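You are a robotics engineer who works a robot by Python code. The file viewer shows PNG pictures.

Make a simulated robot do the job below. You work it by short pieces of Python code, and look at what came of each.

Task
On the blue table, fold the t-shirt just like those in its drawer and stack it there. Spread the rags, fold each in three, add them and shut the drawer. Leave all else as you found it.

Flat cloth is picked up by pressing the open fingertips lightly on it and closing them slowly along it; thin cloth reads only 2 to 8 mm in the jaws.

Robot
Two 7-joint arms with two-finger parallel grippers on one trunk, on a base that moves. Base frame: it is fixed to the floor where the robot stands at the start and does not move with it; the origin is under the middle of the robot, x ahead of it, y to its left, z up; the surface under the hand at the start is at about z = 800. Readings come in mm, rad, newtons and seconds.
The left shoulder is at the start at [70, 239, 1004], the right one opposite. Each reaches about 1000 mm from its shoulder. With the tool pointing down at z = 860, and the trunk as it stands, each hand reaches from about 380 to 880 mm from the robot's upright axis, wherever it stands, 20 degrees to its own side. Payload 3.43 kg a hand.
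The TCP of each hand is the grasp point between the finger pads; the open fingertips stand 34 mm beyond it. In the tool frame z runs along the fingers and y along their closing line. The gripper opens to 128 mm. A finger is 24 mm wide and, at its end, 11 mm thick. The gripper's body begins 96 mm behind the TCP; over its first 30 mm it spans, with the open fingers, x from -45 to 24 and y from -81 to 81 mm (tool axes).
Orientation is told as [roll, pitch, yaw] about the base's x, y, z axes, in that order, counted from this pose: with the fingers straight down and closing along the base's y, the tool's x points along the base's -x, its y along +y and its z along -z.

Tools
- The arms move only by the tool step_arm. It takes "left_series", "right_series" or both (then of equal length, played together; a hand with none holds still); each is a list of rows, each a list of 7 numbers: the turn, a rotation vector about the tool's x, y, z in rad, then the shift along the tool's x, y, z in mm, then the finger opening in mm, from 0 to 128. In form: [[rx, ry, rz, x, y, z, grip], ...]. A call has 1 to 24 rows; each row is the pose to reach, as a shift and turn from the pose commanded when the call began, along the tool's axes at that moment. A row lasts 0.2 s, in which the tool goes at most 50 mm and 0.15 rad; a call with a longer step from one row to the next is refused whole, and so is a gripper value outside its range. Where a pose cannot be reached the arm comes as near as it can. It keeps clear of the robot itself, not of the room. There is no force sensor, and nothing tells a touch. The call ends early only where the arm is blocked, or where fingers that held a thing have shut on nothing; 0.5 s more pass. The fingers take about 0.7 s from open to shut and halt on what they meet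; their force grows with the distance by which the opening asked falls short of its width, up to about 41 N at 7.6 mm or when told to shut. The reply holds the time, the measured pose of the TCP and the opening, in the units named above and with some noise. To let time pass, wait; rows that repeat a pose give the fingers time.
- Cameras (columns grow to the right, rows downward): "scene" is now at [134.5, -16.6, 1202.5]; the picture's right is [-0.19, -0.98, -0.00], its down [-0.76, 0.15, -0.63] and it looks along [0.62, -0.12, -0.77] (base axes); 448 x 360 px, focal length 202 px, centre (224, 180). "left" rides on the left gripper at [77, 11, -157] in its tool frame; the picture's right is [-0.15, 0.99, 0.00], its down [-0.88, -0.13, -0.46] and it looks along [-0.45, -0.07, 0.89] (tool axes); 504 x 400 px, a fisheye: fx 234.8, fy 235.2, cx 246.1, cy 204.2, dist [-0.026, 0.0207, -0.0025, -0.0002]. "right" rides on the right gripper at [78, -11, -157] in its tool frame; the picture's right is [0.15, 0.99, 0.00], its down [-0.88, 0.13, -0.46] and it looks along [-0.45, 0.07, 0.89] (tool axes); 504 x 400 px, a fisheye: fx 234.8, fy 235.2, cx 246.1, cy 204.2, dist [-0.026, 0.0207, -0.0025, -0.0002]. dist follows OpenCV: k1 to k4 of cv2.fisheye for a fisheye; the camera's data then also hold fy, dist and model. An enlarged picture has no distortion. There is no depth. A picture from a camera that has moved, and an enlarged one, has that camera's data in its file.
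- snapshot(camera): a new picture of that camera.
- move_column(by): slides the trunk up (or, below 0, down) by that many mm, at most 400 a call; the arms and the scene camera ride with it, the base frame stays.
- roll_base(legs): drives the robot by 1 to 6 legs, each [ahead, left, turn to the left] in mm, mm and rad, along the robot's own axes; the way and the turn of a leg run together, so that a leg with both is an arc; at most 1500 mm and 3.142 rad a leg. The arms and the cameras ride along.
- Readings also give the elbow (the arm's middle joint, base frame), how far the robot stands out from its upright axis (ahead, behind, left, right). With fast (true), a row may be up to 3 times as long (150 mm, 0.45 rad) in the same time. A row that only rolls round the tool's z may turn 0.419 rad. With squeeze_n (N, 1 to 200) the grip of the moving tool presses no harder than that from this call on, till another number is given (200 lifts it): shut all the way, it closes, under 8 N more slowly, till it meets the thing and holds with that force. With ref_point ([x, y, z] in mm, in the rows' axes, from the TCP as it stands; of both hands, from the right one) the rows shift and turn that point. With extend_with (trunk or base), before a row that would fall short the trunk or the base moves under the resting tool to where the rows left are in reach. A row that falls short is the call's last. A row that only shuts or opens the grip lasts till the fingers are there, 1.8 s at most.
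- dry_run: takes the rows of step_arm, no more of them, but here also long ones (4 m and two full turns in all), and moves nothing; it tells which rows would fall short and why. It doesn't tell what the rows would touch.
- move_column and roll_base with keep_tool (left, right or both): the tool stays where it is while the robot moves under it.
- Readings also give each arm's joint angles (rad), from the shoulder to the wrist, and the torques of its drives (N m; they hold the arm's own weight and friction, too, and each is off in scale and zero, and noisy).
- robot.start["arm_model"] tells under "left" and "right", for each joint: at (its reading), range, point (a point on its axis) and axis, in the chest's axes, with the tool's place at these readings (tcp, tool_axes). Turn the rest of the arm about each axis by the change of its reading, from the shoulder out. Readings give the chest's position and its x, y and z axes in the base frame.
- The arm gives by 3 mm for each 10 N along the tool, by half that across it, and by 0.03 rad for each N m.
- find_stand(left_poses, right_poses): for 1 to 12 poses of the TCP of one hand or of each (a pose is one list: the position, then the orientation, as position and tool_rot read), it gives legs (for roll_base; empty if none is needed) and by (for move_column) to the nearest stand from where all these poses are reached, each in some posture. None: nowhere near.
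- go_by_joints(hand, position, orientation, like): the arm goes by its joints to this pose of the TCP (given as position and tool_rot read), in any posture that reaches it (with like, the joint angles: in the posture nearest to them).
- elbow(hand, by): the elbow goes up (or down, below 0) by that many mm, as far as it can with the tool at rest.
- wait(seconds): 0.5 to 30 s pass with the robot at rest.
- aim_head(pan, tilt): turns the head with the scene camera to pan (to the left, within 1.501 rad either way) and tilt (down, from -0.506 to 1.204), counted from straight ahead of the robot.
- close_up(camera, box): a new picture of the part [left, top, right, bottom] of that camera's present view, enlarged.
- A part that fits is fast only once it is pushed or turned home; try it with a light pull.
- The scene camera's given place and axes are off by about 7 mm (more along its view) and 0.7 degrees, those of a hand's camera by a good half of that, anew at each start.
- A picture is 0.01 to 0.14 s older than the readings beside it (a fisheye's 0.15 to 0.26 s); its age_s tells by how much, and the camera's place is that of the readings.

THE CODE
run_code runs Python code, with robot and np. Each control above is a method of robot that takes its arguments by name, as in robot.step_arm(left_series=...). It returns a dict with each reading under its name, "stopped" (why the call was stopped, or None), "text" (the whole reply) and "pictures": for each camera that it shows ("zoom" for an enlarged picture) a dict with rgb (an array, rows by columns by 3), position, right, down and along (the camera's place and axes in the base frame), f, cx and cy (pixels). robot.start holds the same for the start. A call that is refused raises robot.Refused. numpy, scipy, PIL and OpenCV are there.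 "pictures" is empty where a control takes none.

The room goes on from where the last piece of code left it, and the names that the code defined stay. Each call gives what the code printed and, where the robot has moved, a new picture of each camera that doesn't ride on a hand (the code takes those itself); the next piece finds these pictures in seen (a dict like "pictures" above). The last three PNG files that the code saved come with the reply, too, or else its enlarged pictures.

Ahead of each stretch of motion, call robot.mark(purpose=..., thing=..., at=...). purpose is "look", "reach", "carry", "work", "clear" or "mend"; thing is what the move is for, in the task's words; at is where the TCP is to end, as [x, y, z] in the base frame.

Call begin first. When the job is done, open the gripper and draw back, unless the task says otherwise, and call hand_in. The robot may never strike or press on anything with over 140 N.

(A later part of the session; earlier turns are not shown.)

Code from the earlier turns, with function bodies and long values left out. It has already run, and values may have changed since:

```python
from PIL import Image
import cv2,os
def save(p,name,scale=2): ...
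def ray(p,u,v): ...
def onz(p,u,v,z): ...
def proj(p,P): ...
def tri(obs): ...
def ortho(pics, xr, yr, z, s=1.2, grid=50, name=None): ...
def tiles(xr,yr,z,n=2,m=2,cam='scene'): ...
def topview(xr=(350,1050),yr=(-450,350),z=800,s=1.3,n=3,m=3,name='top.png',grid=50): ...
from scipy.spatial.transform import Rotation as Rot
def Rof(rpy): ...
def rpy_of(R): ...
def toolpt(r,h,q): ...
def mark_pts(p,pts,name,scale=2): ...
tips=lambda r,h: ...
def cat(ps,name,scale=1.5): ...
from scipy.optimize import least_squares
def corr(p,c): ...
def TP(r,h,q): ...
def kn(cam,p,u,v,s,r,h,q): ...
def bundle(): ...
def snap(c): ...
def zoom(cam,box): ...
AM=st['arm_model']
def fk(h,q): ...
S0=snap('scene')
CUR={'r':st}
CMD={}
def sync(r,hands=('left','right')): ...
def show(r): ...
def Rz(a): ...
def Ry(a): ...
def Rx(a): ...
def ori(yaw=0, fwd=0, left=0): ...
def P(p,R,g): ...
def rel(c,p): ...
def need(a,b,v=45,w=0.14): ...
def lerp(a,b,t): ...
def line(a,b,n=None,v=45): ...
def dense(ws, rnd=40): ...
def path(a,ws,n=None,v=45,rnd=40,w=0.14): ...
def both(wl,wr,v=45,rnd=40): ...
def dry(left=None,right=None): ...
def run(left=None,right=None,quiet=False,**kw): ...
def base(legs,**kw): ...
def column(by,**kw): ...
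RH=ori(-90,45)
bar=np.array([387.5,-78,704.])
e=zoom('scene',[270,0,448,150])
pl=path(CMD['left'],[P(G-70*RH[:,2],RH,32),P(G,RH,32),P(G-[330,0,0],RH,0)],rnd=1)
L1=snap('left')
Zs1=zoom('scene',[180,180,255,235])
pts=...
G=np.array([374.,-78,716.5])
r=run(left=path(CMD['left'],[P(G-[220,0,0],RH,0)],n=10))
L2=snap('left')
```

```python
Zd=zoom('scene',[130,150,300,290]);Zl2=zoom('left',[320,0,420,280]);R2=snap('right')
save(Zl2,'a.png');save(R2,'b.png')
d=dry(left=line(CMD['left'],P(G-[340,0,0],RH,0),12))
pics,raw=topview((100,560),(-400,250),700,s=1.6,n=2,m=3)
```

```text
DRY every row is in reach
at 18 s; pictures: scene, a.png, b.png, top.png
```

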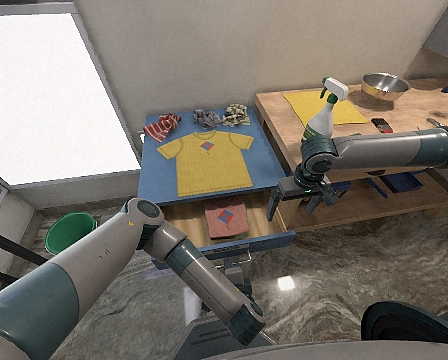

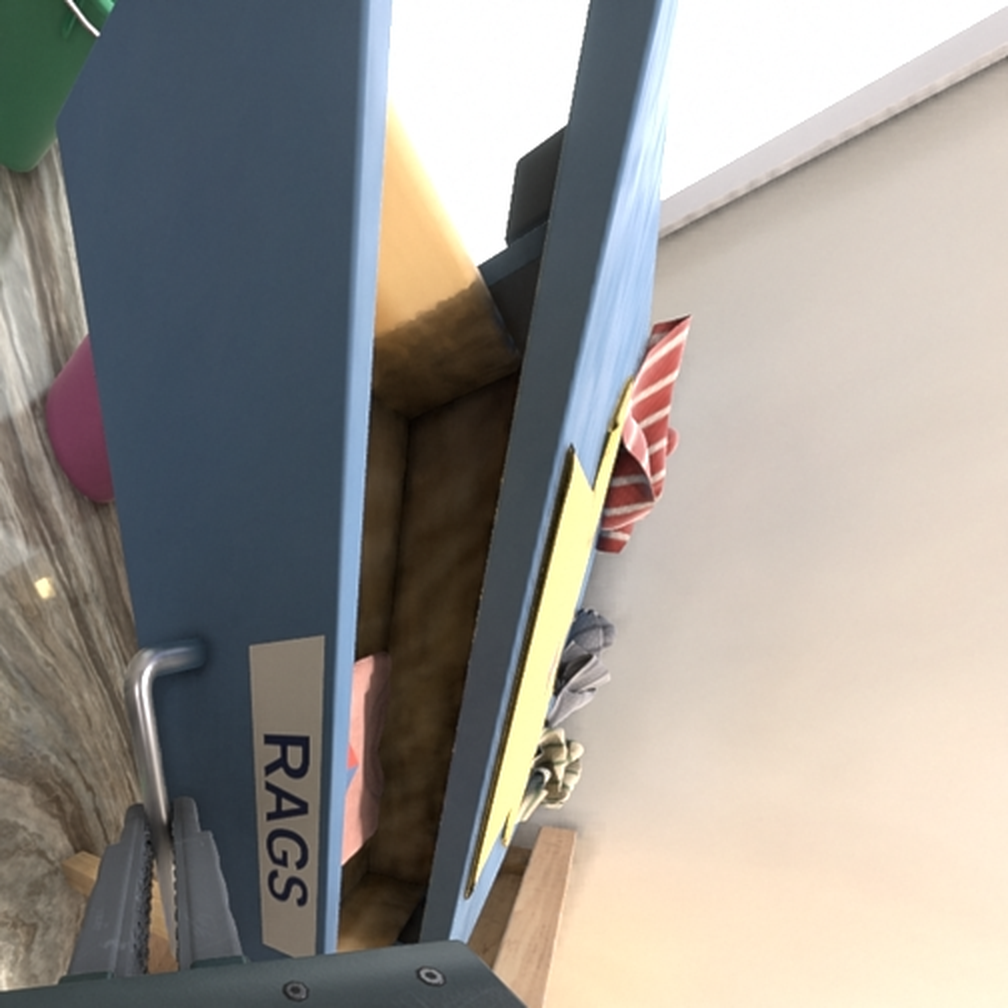

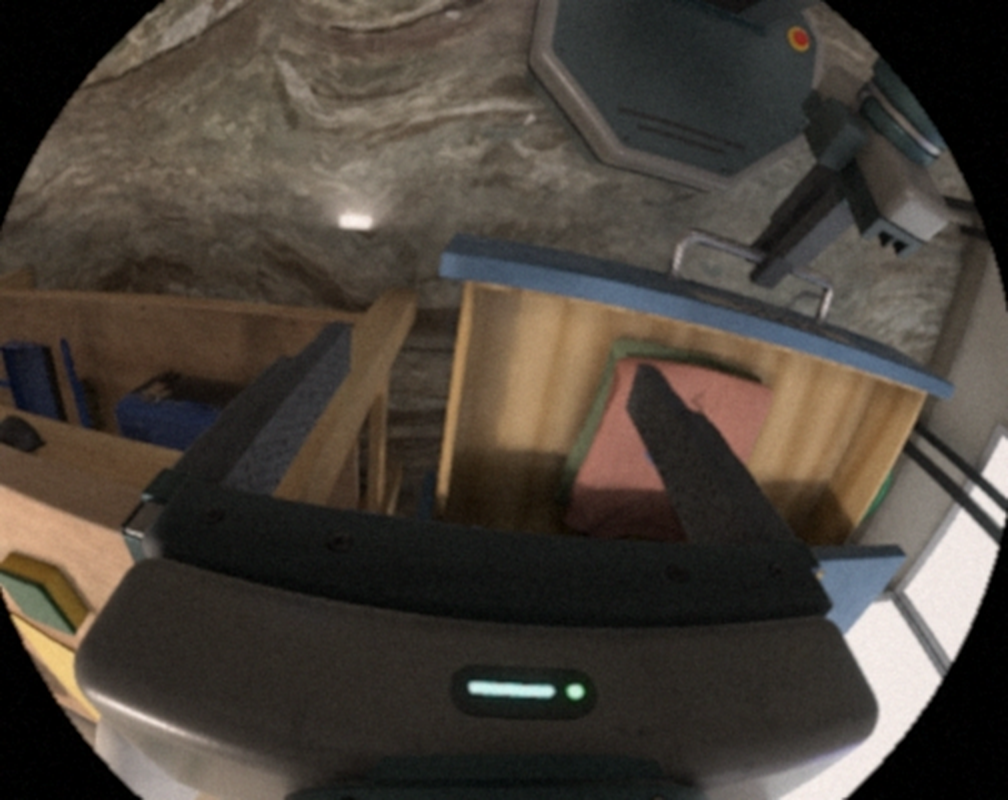

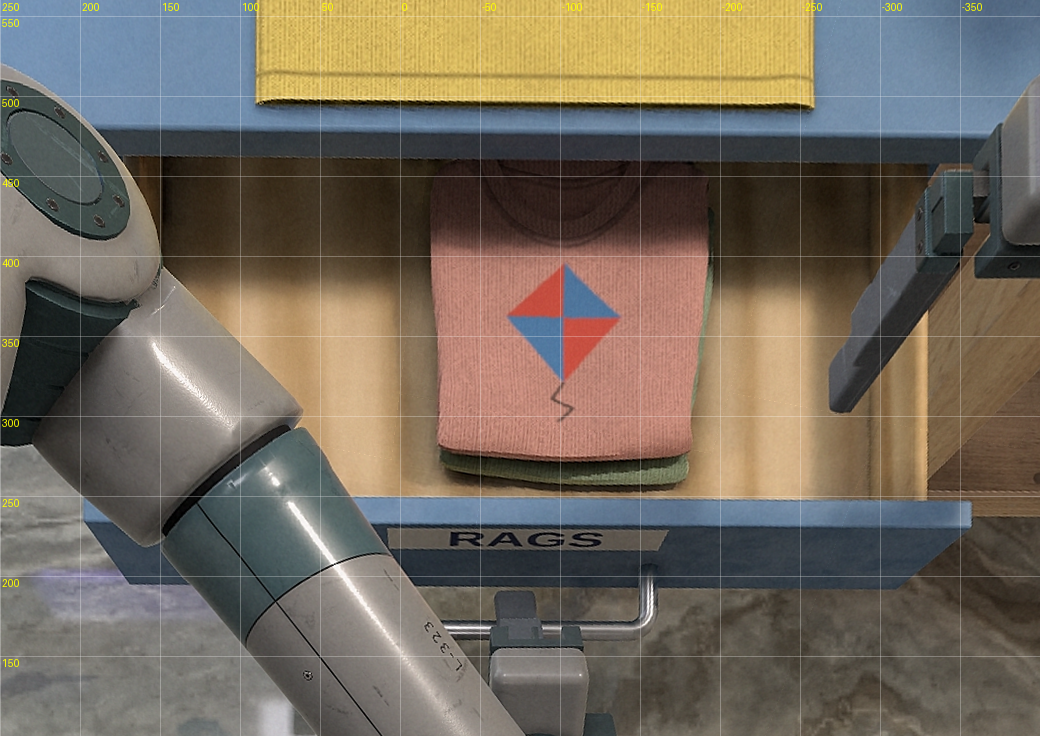

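```python
o,d=ray(Zl2,408/2,420/2)
for y in(145,155,165): print('back-left floor corner',(o+d*(y-o[1])/d[1]).round())
Zr2=zoom('right',[260,150,400,280]);save(Zr2,'a.png')
Zd2=zoom('scene',[195,190,305,255]);save(Zd2,'b.png')
Zr3=zoom('right',[200,110,300,210]);save(Zr3,'c.png')
```

```text
back-left floor corner [546. 145. 674.]
back-left floor corner [582. 155. 662.]
back-left floor corner [617. 165. 650.]
at 18 s; pictures: a.png, b.png, c.png
```

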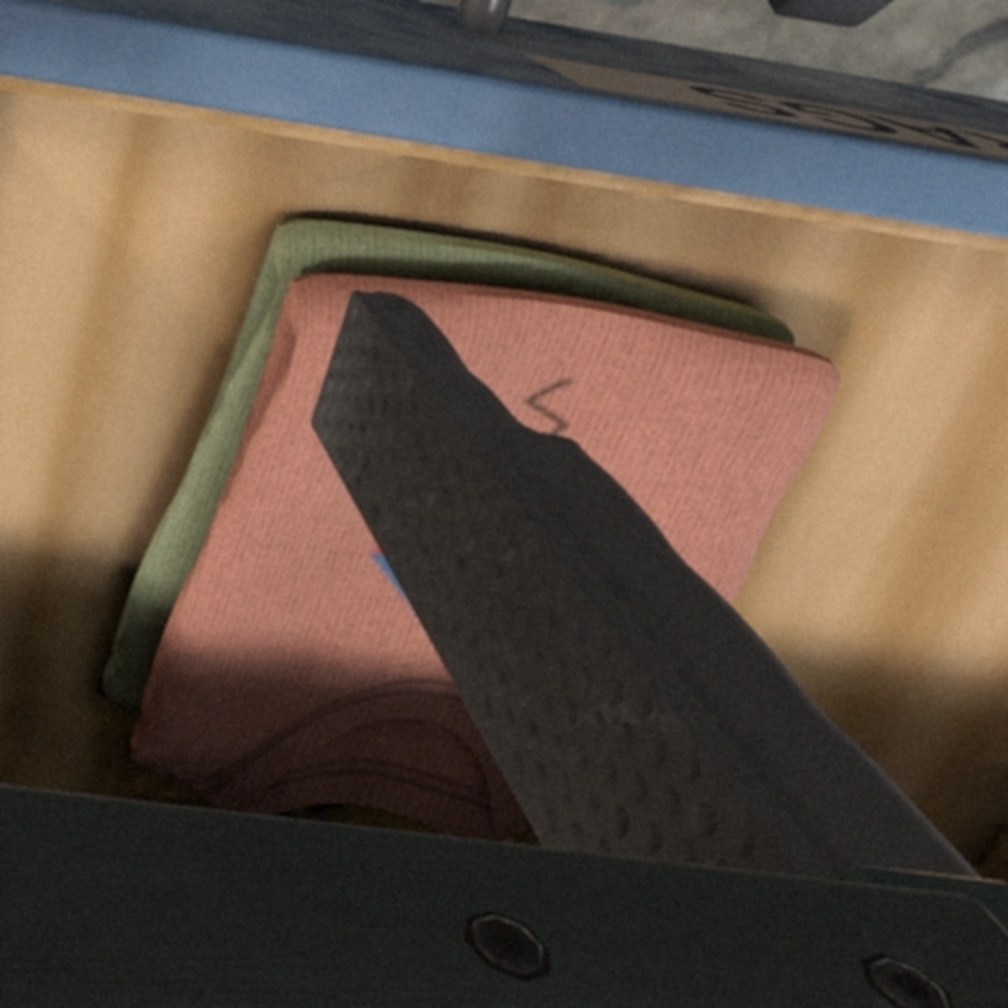

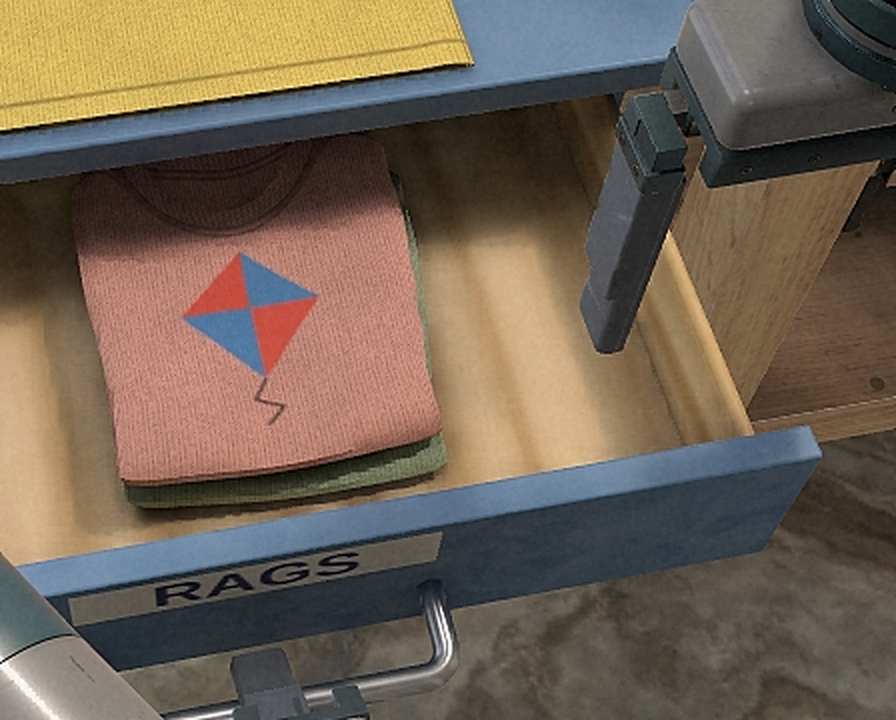

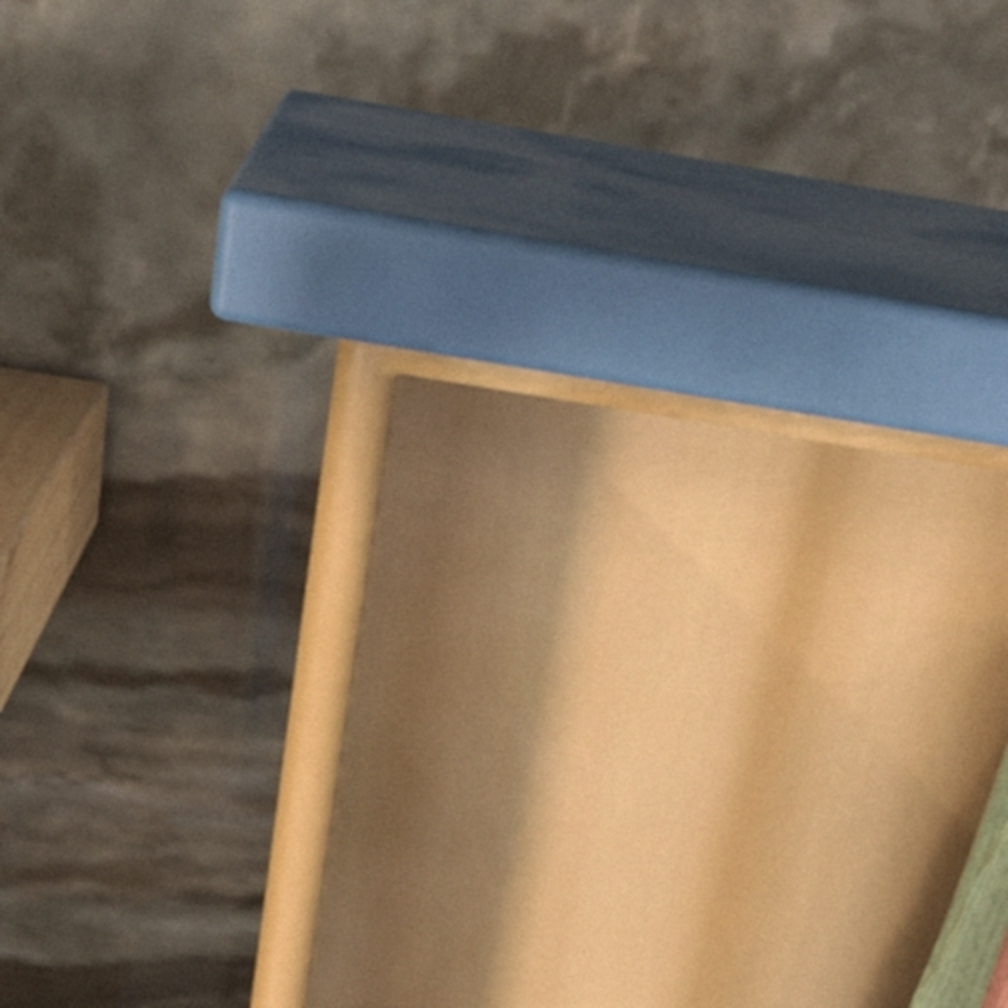

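```python
print('squiggle',tri([(Zd2,270/2,423/2),(Zr2,571/2,380/2)]),'kite R',tri([(Zd2,318/2,296/2),(Zr2,371/2,555/2)]))
print('pink FR',tri([(Zd2,441/2,430/2),(Zr2,295/2,278/2)]),'green FR',tri([(Zd2,446/2,462/2),(Zr2,283/2,224/2)]))
print('front top R',tri([(Zd2,820/2,452/2),(Zr3,226/2,195/2)]),'front bot R',tri([(Zd2,760/2,551/2),(Zr3,292/2,91/2)]))
robot.mark(purpose='work',thing='drawer',at=[G[0]-310,-78,716])
r=run(left=line(CMD['left'],P(G-[310,0,0],RH,0),8),squeeze_n=22);print(r['left_joint torques'])
save(snap('left'),'a.png')
pics,raw=topview((50,510),(-400,250),700,s=1.6,n=2,m=3)
```

```text
squiggle (array([297.2, -99.1, 703.2]), [1.4, 1.4]) kite R (array([ 362.1, -137.6,  702.8]), [1.7, 1.7])
pink FR (array([ 282. , -181.8,  693.8]), [1.1, 1.1]) green FR (array([ 272.5, -183.5,  676.3]), [0.9, 0.9])
front top R (array([ 208.9, -328.6,  762.2]), [0.1, 0.1]) front bot R (array([ 207.7, -327.9,  652.7]), [0.1, 0.1])
t 22.6 stopped None base [-193.1, -2.5, 0.005] chest z 1243.4
  left [64.4, -73.7, 717.5] [0.791, 0.003, -1.566] w 11.8 elb [-223.0, 237.0, 826.0] q [-0.26, 0.07, -1.26, 1.99, -0.96, -1.5, -0.46] dev [0.4, 4.3, 1.0]
  right [240.5, -293.9, 890.1] [0.004, 0.002, -0.002] w 128.0 elb [111.0, -598.0, 1200.0] q [1.41, 1.07, -1.76, 2.3, 1.29, -1.38, 1.27] dev [0.0, 0.4, 1.0]
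[-3.72, -10.98, -4.47, 11.06, 0.27, 1.33, 0.4]
at 23 s; pictures: scene, a.png, top.png
```

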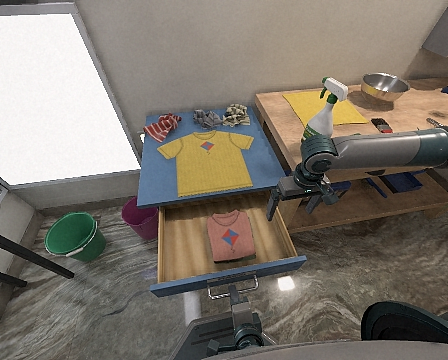

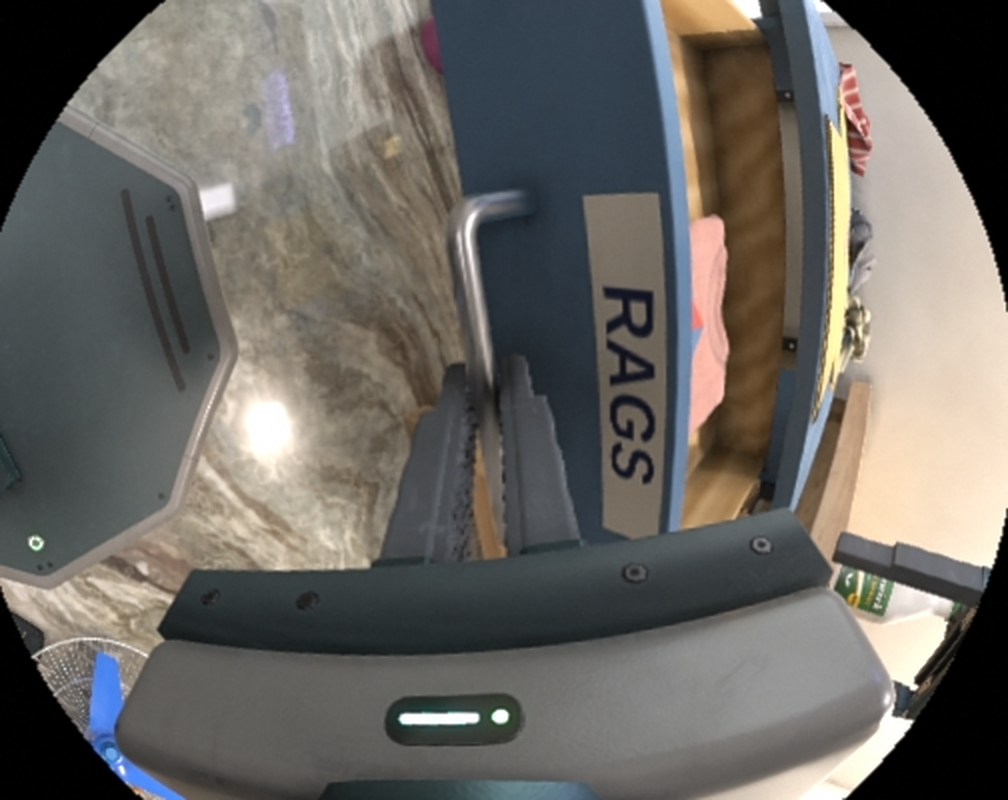

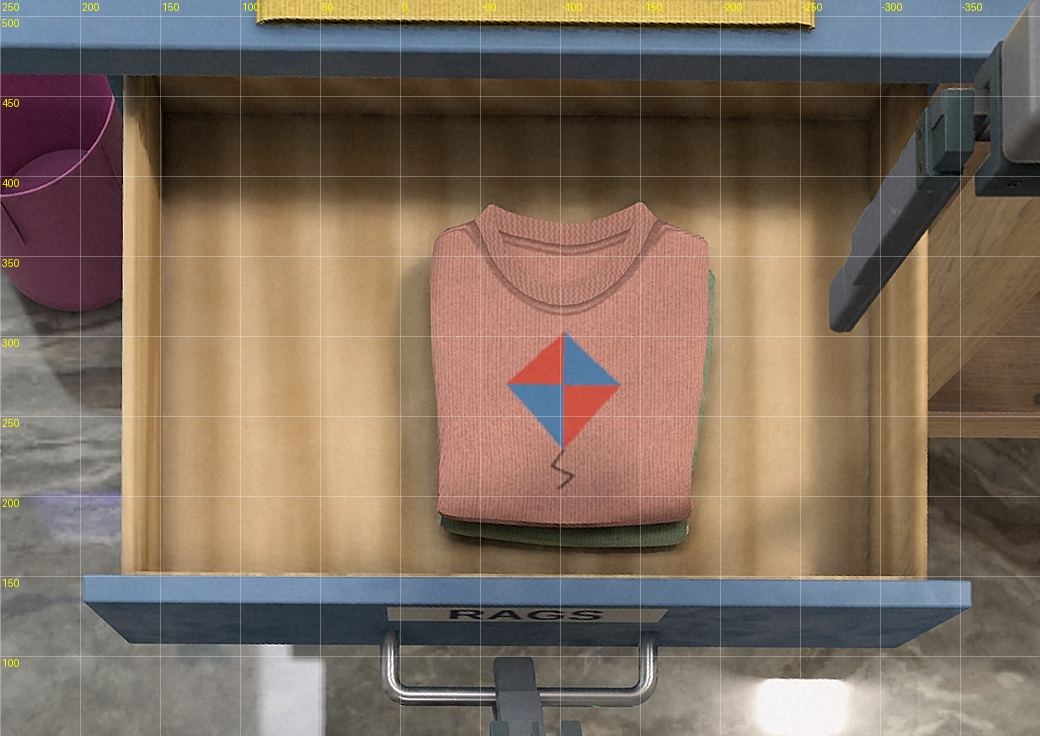

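```python
Zb=zoom('scene',[290,65,380,150]);save(Zb,'a.png')
Zp=zoom('scene',[198,203,272,268]);save(Zp,'b.png')
Zq=zoom('right',[280,95,400,225]);save(Zq,'c.png')
TOPD=(pics,raw)
print(robot.snapshot(camera='scene').keys())
```

```text
dict_keys(['stopped', 'text', 'taken', 'pictures'])
at 23 s; pictures: a.png, b.png, c.png
```

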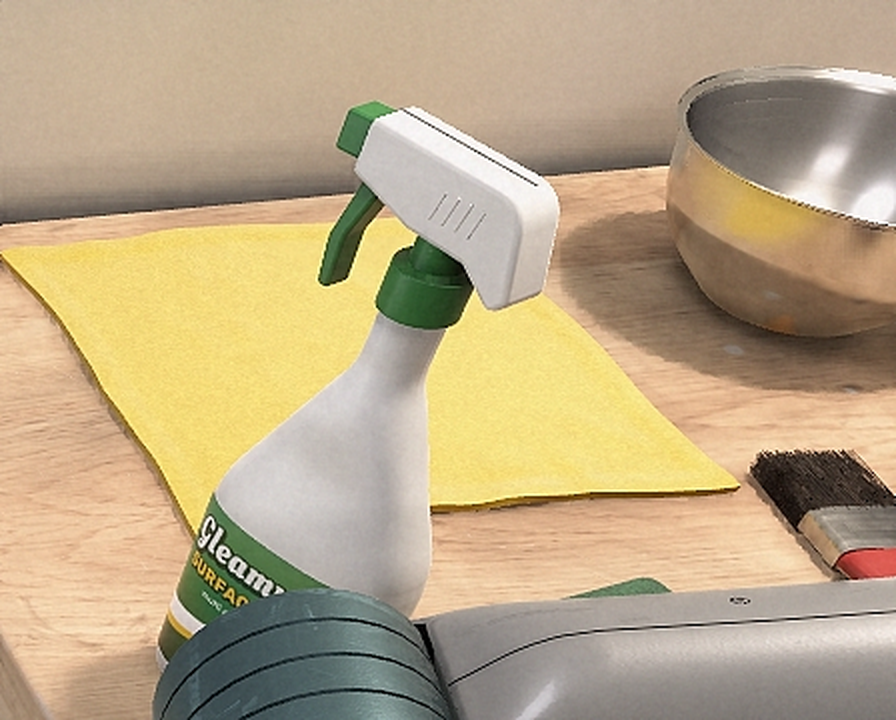

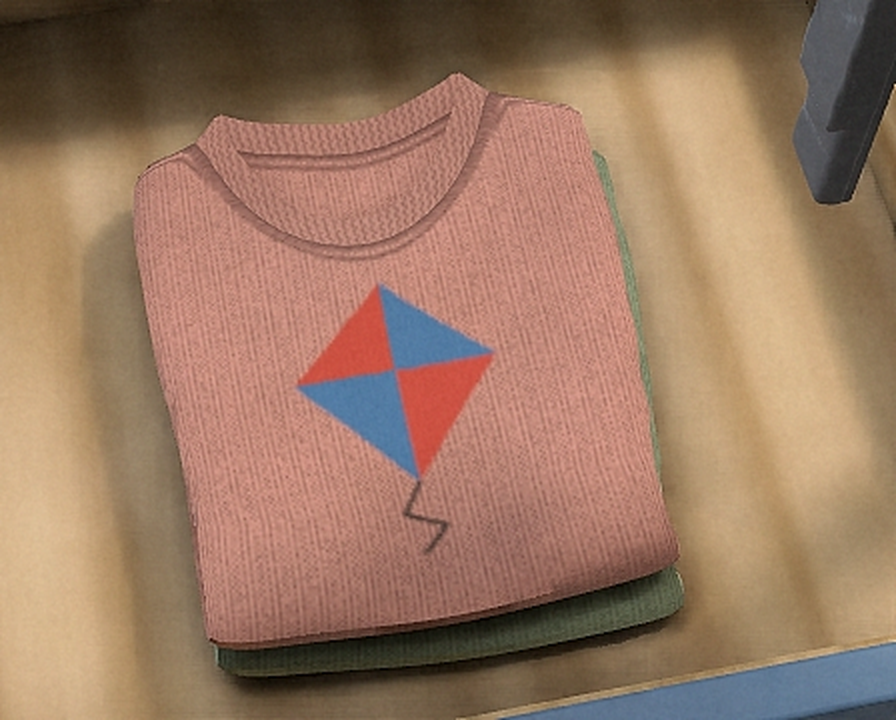

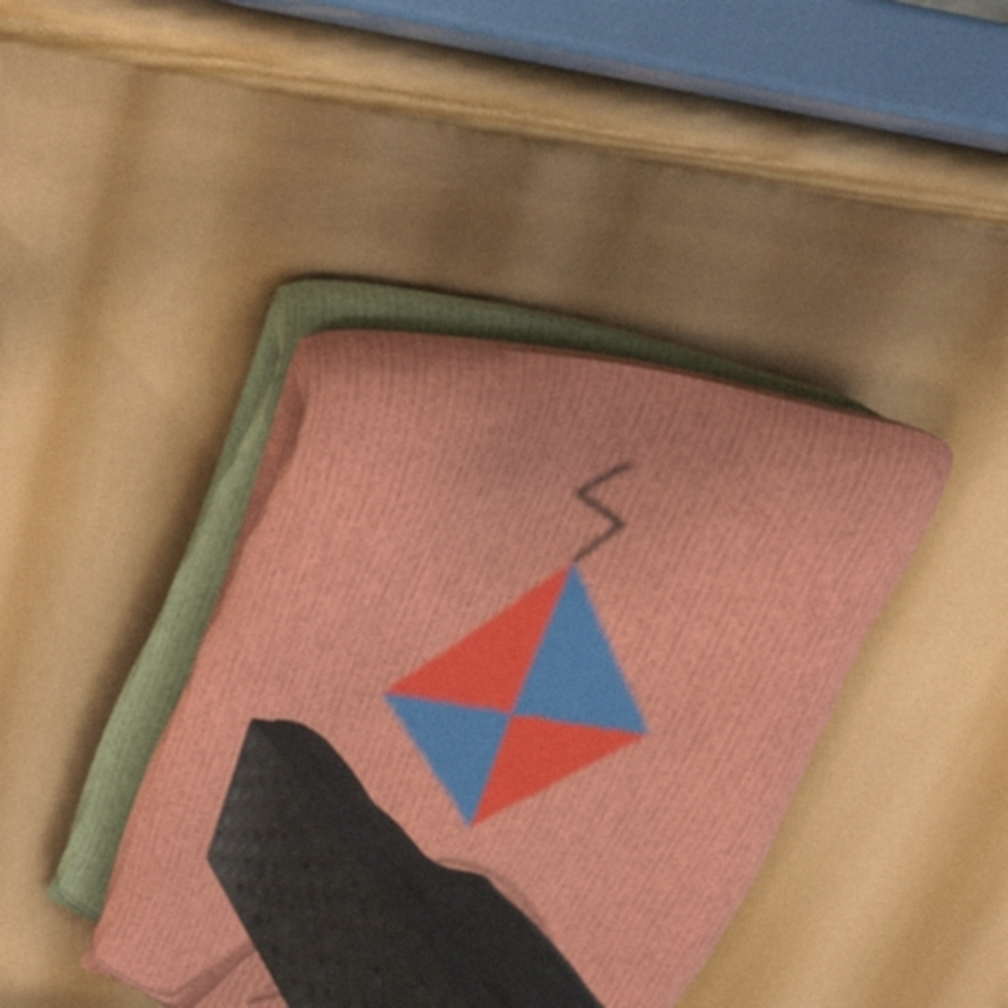

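```python
X,_=tri([(e,445/2,55/2),(Zb,322/2,282/2)]);print('trigger',X,_)
o,d=ray(Zb,425/2,290/2)
for x in(470,490,510): print('neck',(o+d*(x-o[0])/d[0]).round())
o,d=ray(Zb,470/2,140/2)
for x in(470,490,510): print('top',(o+d*(x-o[0])/d[0]).round())
print('base centre',onz(S0,965/2.5,318/2.5,875))
r=CUR['r'];sync(r)
RL=ori(-90);RR=ori(90)
c=CMD['left'];c=P(c[0],c[1],34)
wl=[P(c[0]-28*RH[:,2],RH,34),P([70,-40,830],ori(-90,30),34),P([255,60,890],RL,40)]
pl=path(c,wl,rnd=25);print(len(pl))
dry(left=pl,right=path(CMD['right'],[P([255,-218,890],RR,40)],len(pl)));
```

```text
trigger [ 551.6 -480.3 1078.5] [0.4, 0.4]
neck [ 470. -462. 1120.]
neck [ 490. -479. 1108.]
neck [ 510. -496. 1096.]
top [ 470. -454. 1176.]
top [ 490. -471. 1165.]
top [ 510. -487. 1155.]
base centre [ 505.62997225 -534.39996932  875.        ]
8
DRY left hand would fall short: row 3, 4, 5, 6, 7, 8 (row 3: the arm would meet the robot's body; short by 32.0 mm and 0.087 rad; another posture of the arm reaches the last pose; with extend_with the robot looks for a place from which the rows are in reach)
at 23 s; pictures: scene
```

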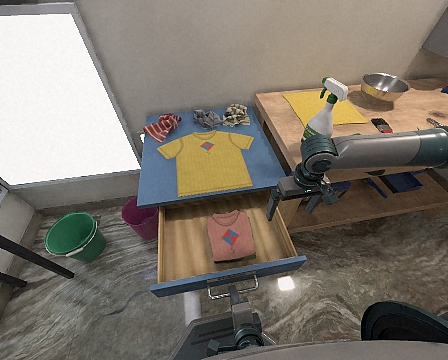

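```python
for wl in ([P(c[0]-28*RH[:,2],RH,34),P([70,20,800],ori(-90,45),34),P([200,70,860],ori(-90,35),34),P([255,60,890],RL,40)],
           [P(c[0]-28*RH[:,2],RH,34),P([80,40,820],ori(-80,55),34),P([255,60,890],ori(-80,45),40)],
           [P(c[0]-28*RH[:,2],RH,34),P([70,90,810],ori(-70,40),34),P([200,160,860],ori(-70,20),34),P([255,60,890],RL,40)],
           [P(c[0]-28*RH[:,2],RH,34),P([70,0,810],RH,34)]):
    pl=path(c,wl,rnd=25);print(len(pl));dry(left=pl)
```

```text
11
DRY left hand would fall short: row 8, 9, 10, 11 (row 8: the arm would meet the robot's body; short by 15.0 mm and 0.122 rad; another posture of the arm reaches the last pose; with extend_with the robot looks for a place from which the rows are in reach)
8
DRY every row is in reach
12
DRY left hand would fall short: row 5, 6, 7, 8, 9, 10, 11, 12 (row 5: joint 4 at its end (1 is at the shoulder); short by 24.0 mm and 0.035 rad; another posture of the arm reaches the last pose; with extend_with the robot looks for a place from which the rows are in reach)
3
DRY every row is in reach
at 23 s; pictures: scene
```

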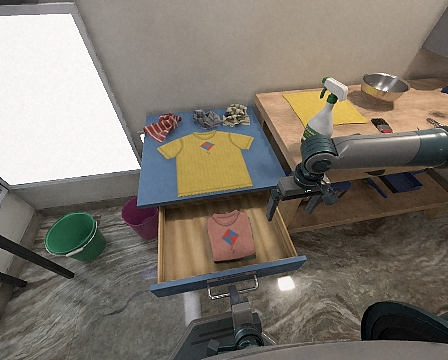

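```python
def chest(r=None):
    r=r or CUR['r'];return np.array(r['chest position'],float),np.array(r['chest axes'],float).T
def ik(h,p,R,swivel,q0=None,ch=None):
    # swivel: 0 = elbow straight up, 90 = straight outward
    cp,cR=ch or chest();pc=cR.T@(np.array(p)-cp);Rc=cR.T@R;rg=np.array(AM[h]['range']);sg=1 if h=='left' else -1
    def res(q):
        t,Rt,pts=fk(h,q);ax=pts[5]-pts[1];ax/=np.linalg.norm(ax)
        up=np.array([0,0,1.])-ax*ax[2];up/=np.linalg.norm(up);out=np.cross(up,ax)*sg
        e=pts[3]-pts[1];ang=np.degrees(np.arctan2(e@out,e@up))
        return np.r_[t-pc,200*Rot.from_matrix(Rc.T@Rt).as_rotvec(),0.05*(ang-swivel)]
    q0=np.clip(q0 if q0 is not None else [1.5,.4,-1.9,1.9,1.0,-1.4,1.],rg[:,0]+.01,rg[:,1]-.01)
    s=least_squares(res,q0,bounds=(rg[:,0]+.005,rg[:,1]-.005));pts=fk(h,s.x)[2]@cR.T+cp
    return s.x,pts,np.linalg.norm(s.fun[:6])
def armpts(h,r=None):
    r=r or CUR['r'];cp,cR=chest(r);return fk(h,r[h+'_joint angles'])[2]@cR.T+cp
def swivel(h,r=None):
    pts=armpts(h,r);sg=1 if h=='left' else -1;ax=pts[5]-pts[1];ax/=np.linalg.norm(ax)
    up=np.array([0,0,1.])-ax*ax[2];up/=np.linalg.norm(up);out=np.cross(up,ax)*sg;e=pts[3]-pts[1]
    return np.degrees(np.arctan2(e@out,e@up))
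print(swivel('left'),swivel('right'))
for sw in(40,60,80):
    q,pts,err=ik('left',[255,60,890],RL,sw);print(sw,q.round(2),pts[3].round(),err)
robot.mark(purpose='clear',thing='drawer handle',at=[110,10,850])
c0=CMD['left']
pl=[P(c0[0],c0[1],34)]+path(c,[P(c[0]-28*RH[:,2],RH,34),P([110,10,850],ori(-85,50),34)],rnd=25)
dry(left=pl)
r=run(left=pl,squeeze_n=200)
```

```text
-160.2052365818716 82.20212502576445
40 [ 1.98  0.11 -2.45  2.13  1.53 -0.67  0.27] [ 279.  269. 1391.] 3.686965295047982e-13
60 [ 1.78  0.3  -2.19  2.13  1.44 -1.    0.23] [ 288.  341. 1312.] 2.1833591990419824e-13
80 [ 1.52  0.42 -1.87  2.13  1.36 -1.32  0.17] [ 279.  385. 1215.] 2.403968586477689e-13
DRY left hand would fall short: row 5 (row 5: the arm would meet the robot's body; short by 8.0 mm and 0.0 rad; the last pose is in reach with the trunk moved by 50.0 mm; with extend_with the robot looks for a place from which the rows are in reach)
t 24.5 stopped None base [-193.1, -2.5, 0.005] chest z 1243.7
  left [106.3, 3.0, 843.7] [0.86, -0.065, -1.524] w 33.8 elb [-206.0, 264.0, 823.0] q [-0.22, 0.13, -1.2, 2.42, -0.94, -1.66, -0.7] dev [-3.7, -7.0, -6.3]
  right [240.5, -294.2, 889.9] [0.005, 0.002, 0.0] w 128.0 elb [111.0, -598.0, 1200.0] q [1.41, 1.07, -1.76, 2.3, 1.29, -1.38, 1.27] dev [0.0, -0.3, -0.2]
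at 24 s; pictures: scene
```

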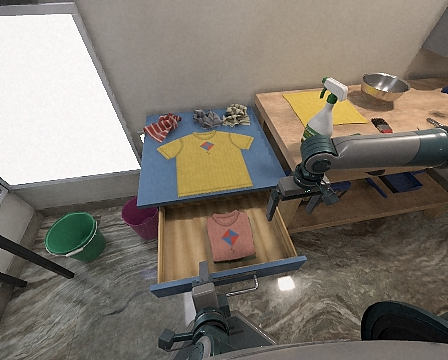

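```python
r=CUR['r'];sync(r);q0=np.array(r['left_joint angles']);q1,_,_=ik('left',[255,60,890],RL,65)
cp,cR=chest()
for t in np.linspace(0,1,9):
    p,R,pts=fk('left',q0+(q1-q0)*t);print(t,(cR@p+cp).round(),(cR@R[:,2]).round(2),(cR@pts[3]+cp).round(),(cR@pts[5]+cp).round())
```

```text
0.0 [105.   3. 845.] [ 0.76 -0.01 -0.65] [-206.  263.  823.] [-75.   5. 998.]
0.125 [128. -77. 856.] [ 0.74 -0.31 -0.6 ] [-106.  274.  816.] [-45.  -5. 999.]
0.25 [ 130. -132.  858.] [ 0.61 -0.52 -0.6 ] [ -8. 284. 833.] [-14. -10. 999.]
0.375 [ 127. -155.  846.] [ 0.45 -0.61 -0.66] [ 84. 295. 872.] [  21.  -11. 1001.]
0.5 [ 131. -145.  827.] [ 0.29 -0.58 -0.76] [163. 307. 932.] [  62.   -7. 1006.]
0.625 [ 150. -108.  813.] [ 0.18 -0.47 -0.87] [ 226.  318. 1008.] [ 108.    2. 1018.]
0.75 [182. -54. 816.] [ 0.1  -0.3  -0.95] [ 269.  330. 1096.] [ 157.   16. 1040.]
0.875 [219.   6. 842.] [ 0.05 -0.12 -0.99] [ 290.  342. 1192.] [ 208.   35. 1076.]
1.0 [255.  60. 890.] [ 0.  0. -1.] [ 288.  355. 1289.] [ 255.   60. 1126.]
at 24 s; pictures: none, as the robot has not moved
```

```python
def joints(h,p,R,sw=60,q=None):
    if q is None: q,_,err=ik(h,p,R,sw,q0=CUR['r'][h+'_joint angles']);assert err<1,err
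    r=robot.go_by_joints(hand=h,position=[float(x) for x in p],orientation=[float(x) for x in rpy_of(R)],like=[float(x) for x in q]);sync(r);show(r);return r
robot.mark(purpose='reach',thing='t-shirt hem',at=[255,60,915])
q1,_,_=ik('left',[255,60,915],RL,60)
r=joints('left',[255,60,915],RL,q=q1)
cp,cR=chest()
for bx,by in((-20,0),(0,-40)):
  ch=(np.array([bx+5,by,1243.]),np.eye(3))
  for h,p,R,q0 in(('right',[430,-218,834],RR,None),('right',[470,-218,1240],ori(90,30),None),('right',[820,-218,840],ori(90,0),None),('right',[820,-218,840],ori(90,-30),None),('left',[820,60,840],ori(-90,-30),None),('left',[470,60,1240],ori(-90,0),None),('left',[500,-300,834],ori(0),None)):
    for sw in(45,80):
        q,pts,err=ik(h,p,R,sw,ch=ch);print(bx,h,p,sw,q.round(2),pts[3].round(),round(err,1))
```

```text
t 30.6 stopped None base [-193.1, -2.5, 0.005] chest z 1243.5
  left [255.4, 60.5, 915.1] [-0.002, -0.002, -1.567] w 33.8 elb [284.0, 353.0, 1323.0] q [1.8, 0.33, -2.13, 2.17, 1.48, -1.04, 0.23] dev [0.0, 0.0, 0.0]
  right [240.8, -294.0, 890.0] [0.004, 0.002, 0.0] w 128.0 elb [110.0, -599.0, 1200.0] q [1.41, 1.07, -1.76, 2.3, 1.29, -1.38, 1.27] dev [0.0, 0.0, 0.0]
-20 right [430, -218, 834] 45 [ 1.85  0.54 -2.56  2.19  1.24 -0.75  0.1 ] [ 421. -442. 1323.] 0.0
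-20 right [430, -218, 834] 80 [ 1.36  0.83 -1.86  2.19  1.19 -1.3  -0.14] [ 357. -532. 1171.] 0.0
-20 right [470, -218, 1240] 45 [ 2.88  0.59 -2.53  2.36  1.8  -0.85 -0.21] [ 170. -463. 1591.] 0.0
-20 right [470, -218, 1240] 80 [ 2.33  0.88 -1.78  2.36  1.66 -1.44 -0.11] [ 273. -547. 1445.] 0.0
-20 right [820, -218, 840] 45 [ 1.4   0.03 -2.33  0.17  2.3  -1.24 -1.47] [ 471. -228. 1151.] 12.5
-20 right [820, -218, 840] 80 [ 1.37  0.05 -1.78  0.17  1.75 -1.29 -1.44] [ 471. -228. 1151.] 12.5
-20 right [820, -218, 840] 45 [ 1.4   0.04 -2.1   0.17  2.11 -1.48 -1.46] [ 472. -229. 1155.] 91.9
-20 right [820, -218, 840] 80 [ 1.37  0.05 -1.75  0.17  1.76 -1.52 -1.45] [ 472. -229. 1155.] 91.9
-20 left [820, 60, 840] 45 [ 1.41 -0.14 -2.32  0.18  2.38 -1.41 -1.3 ] [ 464.  157. 1156.] 103.1
-20 left [820, 60, 840] 80 [ 1.37 -0.12 -1.72  0.17  1.77 -1.47 -1.27] [ 464.  157. 1156.] 103.2
-20 left [470, 60, 1240] 45 [ 2.5   0.31 -2.15  1.87  2.41 -1.22 -0.44] [ 312.  345. 1568.] 0.0
-20 left [470, 60, 1240] 80 [ 2.06  0.43 -1.55  1.87  2.07 -1.65 -0.11] [ 406.  390. 1434.] 0.0
-20 left [500, -300, 834] 45 [ 1.2  -0.4  -1.58  0.99  1.21 -1.45  1.4 ] [ 408.   45. 1106.] 13.2
-20 left [500, -300, 834] 80 [ 1.2  -0.4  -1.57  0.99  1.2  -1.45  1.4 ] [ 408.   45. 1105.] 13.1
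0 right [430, -218, 834] 45 [ 1.83  0.43 -2.54  2.23  1.18 -0.76  0.27] [ 461. -441. 1322.] 0.0
0 right [430, -218, 834] 80 [ 1.38  0.73 -1.9   2.23  1.17 -1.31  0.01] [ 404. -540. 1169.] 0.0
0 right [470, -218, 1240] 45 [ 2.82  0.56 -2.37  2.4   1.79 -0.92 -0.06] [ 210. -487. 1593.] 0.0
0 right [470, -218, 1240] 80 [ 2.25  0.78 -1.64  2.4   1.67 -1.52  0.04] [ 328. -555. 1448.] 0.0
0 right [820, -218, 840] 45 [ 1.4  -0.03 -2.41  0.17  2.38 -1.28 -1.42] [ 489. -245. 1150.] 1.0
0 right [820, -218, 840] 80 [ 1.36 -0.   -1.8   0.17  1.76 -1.33 -1.39] [ 489. -245. 1150.] 1.0
0 right [820, -218, 840] 45 [ 1.4  -0.   -2.14  0.17  2.16 -1.52 -1.42] [ 490. -250. 1153.] 80.4
0 right [820, -218, 840] 80 [ 1.37  0.01 -1.75  0.17  1.78 -1.55 -1.4 ] [ 490. -250. 1153.] 80.4
0 left [820, 60, 840] 45 [ 1.41 -0.1  -2.32  0.18  2.37 -1.48 -1.34] [ 486.  134. 1154.] 86.2
0 left [820, 60, 840] 80 [ 1.37 -0.08 -1.73  0.17  1.78 -1.53 -1.31] [ 486.  134. 1154.] 86.2
0 left [470, 60, 1240] 45 [ 2.57  0.39 -2.21  1.97  2.41 -1.2  -0.47] [ 305.  338. 1576.] 0.0
0 left [470, 60, 1240] 80 [ 2.1   0.53 -1.58  1.97  2.1  -1.63 -0.11] [ 404.  390. 1439.] 0.0
0 left [500, -300, 834] 45 [ 1.5  -0.4  -2.03  1.14  1.7  -1.15  1.52] [ 453.    8. 1202.] 0.1
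0 left [500, -300, 834] 80 [ 1.41 -0.36 -1.9   1.14  1.55 -1.26  1.53] [ 455.   19. 1173.] 0.0
at 31 s; pictures: scene
```

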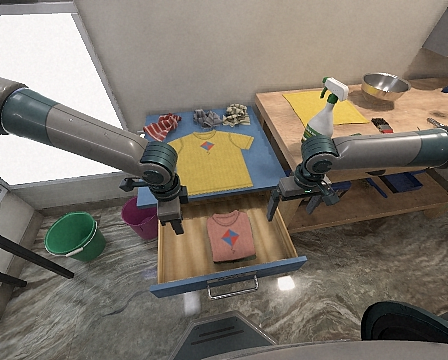

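```python
BOT=np.array([[525,-520,900],[525,-520,1000],[520,-510,1080],[550,-485,1120],[495,-530,1115]],float)
def segd(a,b,p):
    t=np.clip((p-a)@(b-a)/((b-a)@(b-a)),0,1);return np.linalg.norm(a+t*(b-a)-p)
def botclear(pts,tcp):
    ch=[pts[1],pts[3],pts[4],pts[5],np.array(tcp)]
    return min(segd(ch[i],ch[i+1],b) for i in range(4) for b in BOT)-65-35
robot.mark(purpose='reach',thing='t-shirt hem',at=[450,-218,890])
q1,pts,err=ik('right',[200,-170,895],RR,38);print(q1.round(2),pts[3],err)
r=joints('right',[200,-170,895],RR,q=q1)
print('clear after drive',botclear(armpts('right')+[253,-48,0],CMD['right'][0]+[253,-48,0]))
r=base([[253,-48,-0.005]])
print(swivel('left'),swivel('right'),botclear(armpts('right'),CMD['right'][0]))
save(snap('left'),'a.png');save(snap('right'),'b.png')
```

```text
[ 2.    0.38 -2.56  2.41  1.2  -0.74  0.41] [ 259.29680706 -382.37419987 1387.5189938 ] 0.0015595463327691683
t 33.3 stopped None base [-193.1, -2.5, 0.005] chest z 1243.9
  left [255.3, 61.1, 915.2] [-0.002, -0.002, -1.567] w 33.8 elb [284.0, 352.1, 1324.0] q [1.8, 0.33, -2.13, 2.17, 1.48, -1.05, 0.23] dev [0.0, 0.0, 0.0]
  right [200.3, -169.7, 894.5] [0.002, 0.0, 1.571] w 128.0 elb [249.0, -444.0, 1322.0] q [1.84, 0.56, -2.32, 2.42, 1.24, -1.01, 0.3] dev [0.0, 0.0, 0.0]
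clear after drive 64.3173110111884
t 35.8 stopped None base [58.0, -47.6, -0.009] chest z 1243.9
  left [507.9, 8.4, 914.7] [-0.002, -0.002, -1.578] w 33.8 elb [540.0, 299.0, 1323.0] q [1.8, 0.33, -2.13, 2.17, 1.48, -1.05, 0.23] dev [0.0, 0.0, 0.0]
  right [450.3, -221.9, 894.3] [0.002, 0.0, 1.559] w 128.0 elb [495.0, -497.0, 1322.0] q [1.84, 0.56, -2.32, 2.42, 1.25, -1.01, 0.3] dev [0.0, 0.0, 0.0]
62.21219108134257 57.85752851843995 63.385778776764994
at 36 s; pictures: scene, a.png, b.png
```

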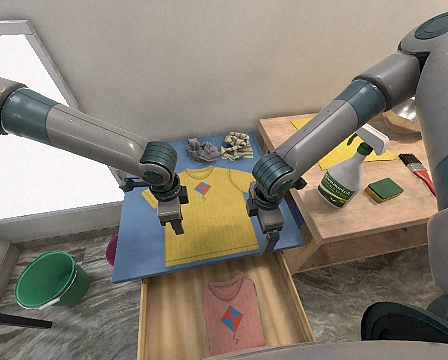

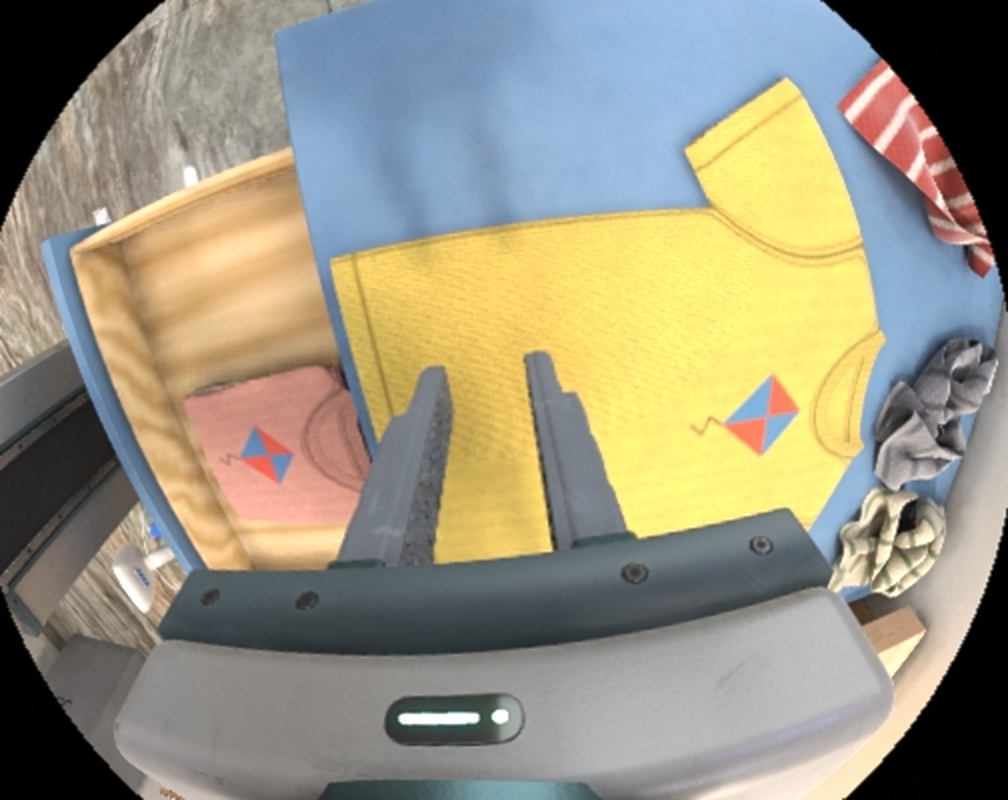

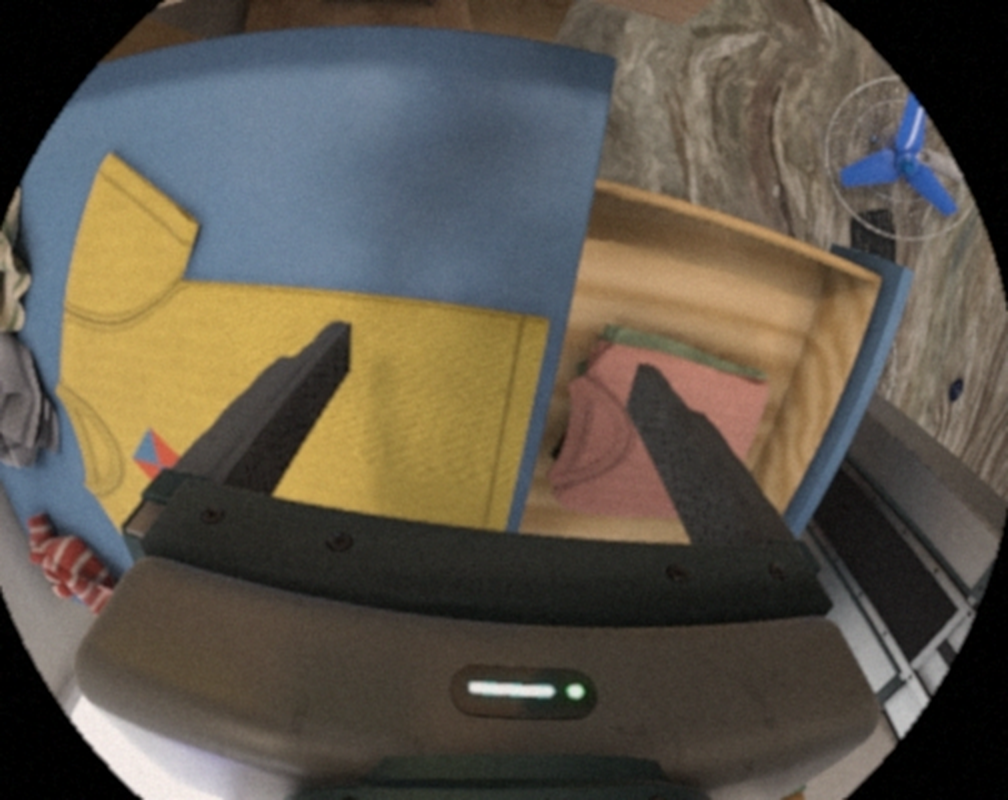

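```python
L3=snap('left');R3=snap('right');S3=snap('scene')
print('hemL',onz(L3,331/2,259/2,802).round(1),'hemR',onz(R3,549/2,319/2,802).round(1))
print('table FL',onz(L3,277/2,34/2,800).round(1),'FR',onz(R3,615/2,59/2,800).round(1))
ol=ortho([L3],(350,900),(-400,250),803,s=1.2,name='a.png');orr=ortho([R3],(350,900),(-400,250),803,s=1.2,name='b.png')
cat([np.array(Image.open('a.png')),np.array(Image.open('b.png'))],'a.png',1);os.remove('b.png')
def sim(h,poses,q=None,ch=None):
    cp,cR=ch or chest();q=np.array(q if q is not None else CUR['r'][h+'_joint angles'],float);rg=np.array(AM[h]['range']);out=[]
    for p in poses:
        pc=cR.T@(p[0]-cp);Rc=cR.T@p[1]
        for it in range(12):
            t,Rt,_=fk(h,q);e=np.r_[(pc-t)/300,Rot.from_matrix(Rc@Rt.T).as_rotvec()]
            if np.linalg.norm(e)<1e-3: break
            J=np.zeros((6,7))
            for i in range(7):
                dq=q.copy();dq[i]+=1e-4;t2,R2,_=fk(h,dq);J[:,i]=np.r_[(t2-t)/300,Rot.from_matrix(R2@Rt.T).as_rotvec()]/1e-4
            d=J.T@np.linalg.solve(J@J.T+1e-3*np.eye(6),e);d*=min(1,.15/np.abs(d).max());q=np.clip(q+d,rg[:,0],rg[:,1])
        out.append((q.copy(),fk(h,q)[2]@cR.T+cp,np.linalg.norm(e[:3])*300))
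    return out
o=sim('left',path(P([156.3,97.2,830.4],ori(),128),[P(G-65*RH[:,2],RH,34)]),q=[0.95,0.53,-1.51,2.38,1.01,-1.77,1.77],ch=(np.array([-188,-1,1243.]),np.eye(3)))
print(o[-1][0].round(2),o[-1][1][3].round(),'real [1.3,-0.08,-2.24,1.83,0.44,-1.55,0.74] elbow 282,181,1112')
def clearance(poses,show_=True):
    o=sim('right',poses);c=[botclear(x[1],p[0]) for x,p in zip(o,poses)];i=int(np.argmin(c))
    if show_: print('min bottle clearance',round(c[i]),'at row',i,'elbow',o[i][1][3].round(),'end elbow',o[-1][1][3].round())
    return min(c)
def flip(y,R): return [P([450,y,834],R,0),P([480,y,1000],R,0),P([430,y,1240],R,0),P([430,y,1200],R,0),P([620,y,1020],R,0),P([760,y,850],R,0)]
pr=path(CMD['right'],flip(-218,RR));pl=path(CMD['left'],flip(58,RL),len(pr))
clearance(pr);dry(left=pl,right=pr);
```

```text
hemL [422.1  69.4 802. ] hemR [ 420.3 -229.8  802. ]
table FL [414.5 219.6 800. ] FR [ 407.8 -380.1  800. ]
[ 1.27 -0.06 -2.2   1.81  0.42 -1.55  0.69] [ 280.  189. 1100.] real [1.3,-0.08,-2.24,1.83,0.44,-1.55,0.74] elbow 282,181,1112
min bottle clearance 32 at row 0 elbow [ 508. -488. 1284.] end elbow [ 541. -412. 1255.]
DRY every row is in reach
at 36 s; pictures: scene, a.png
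```

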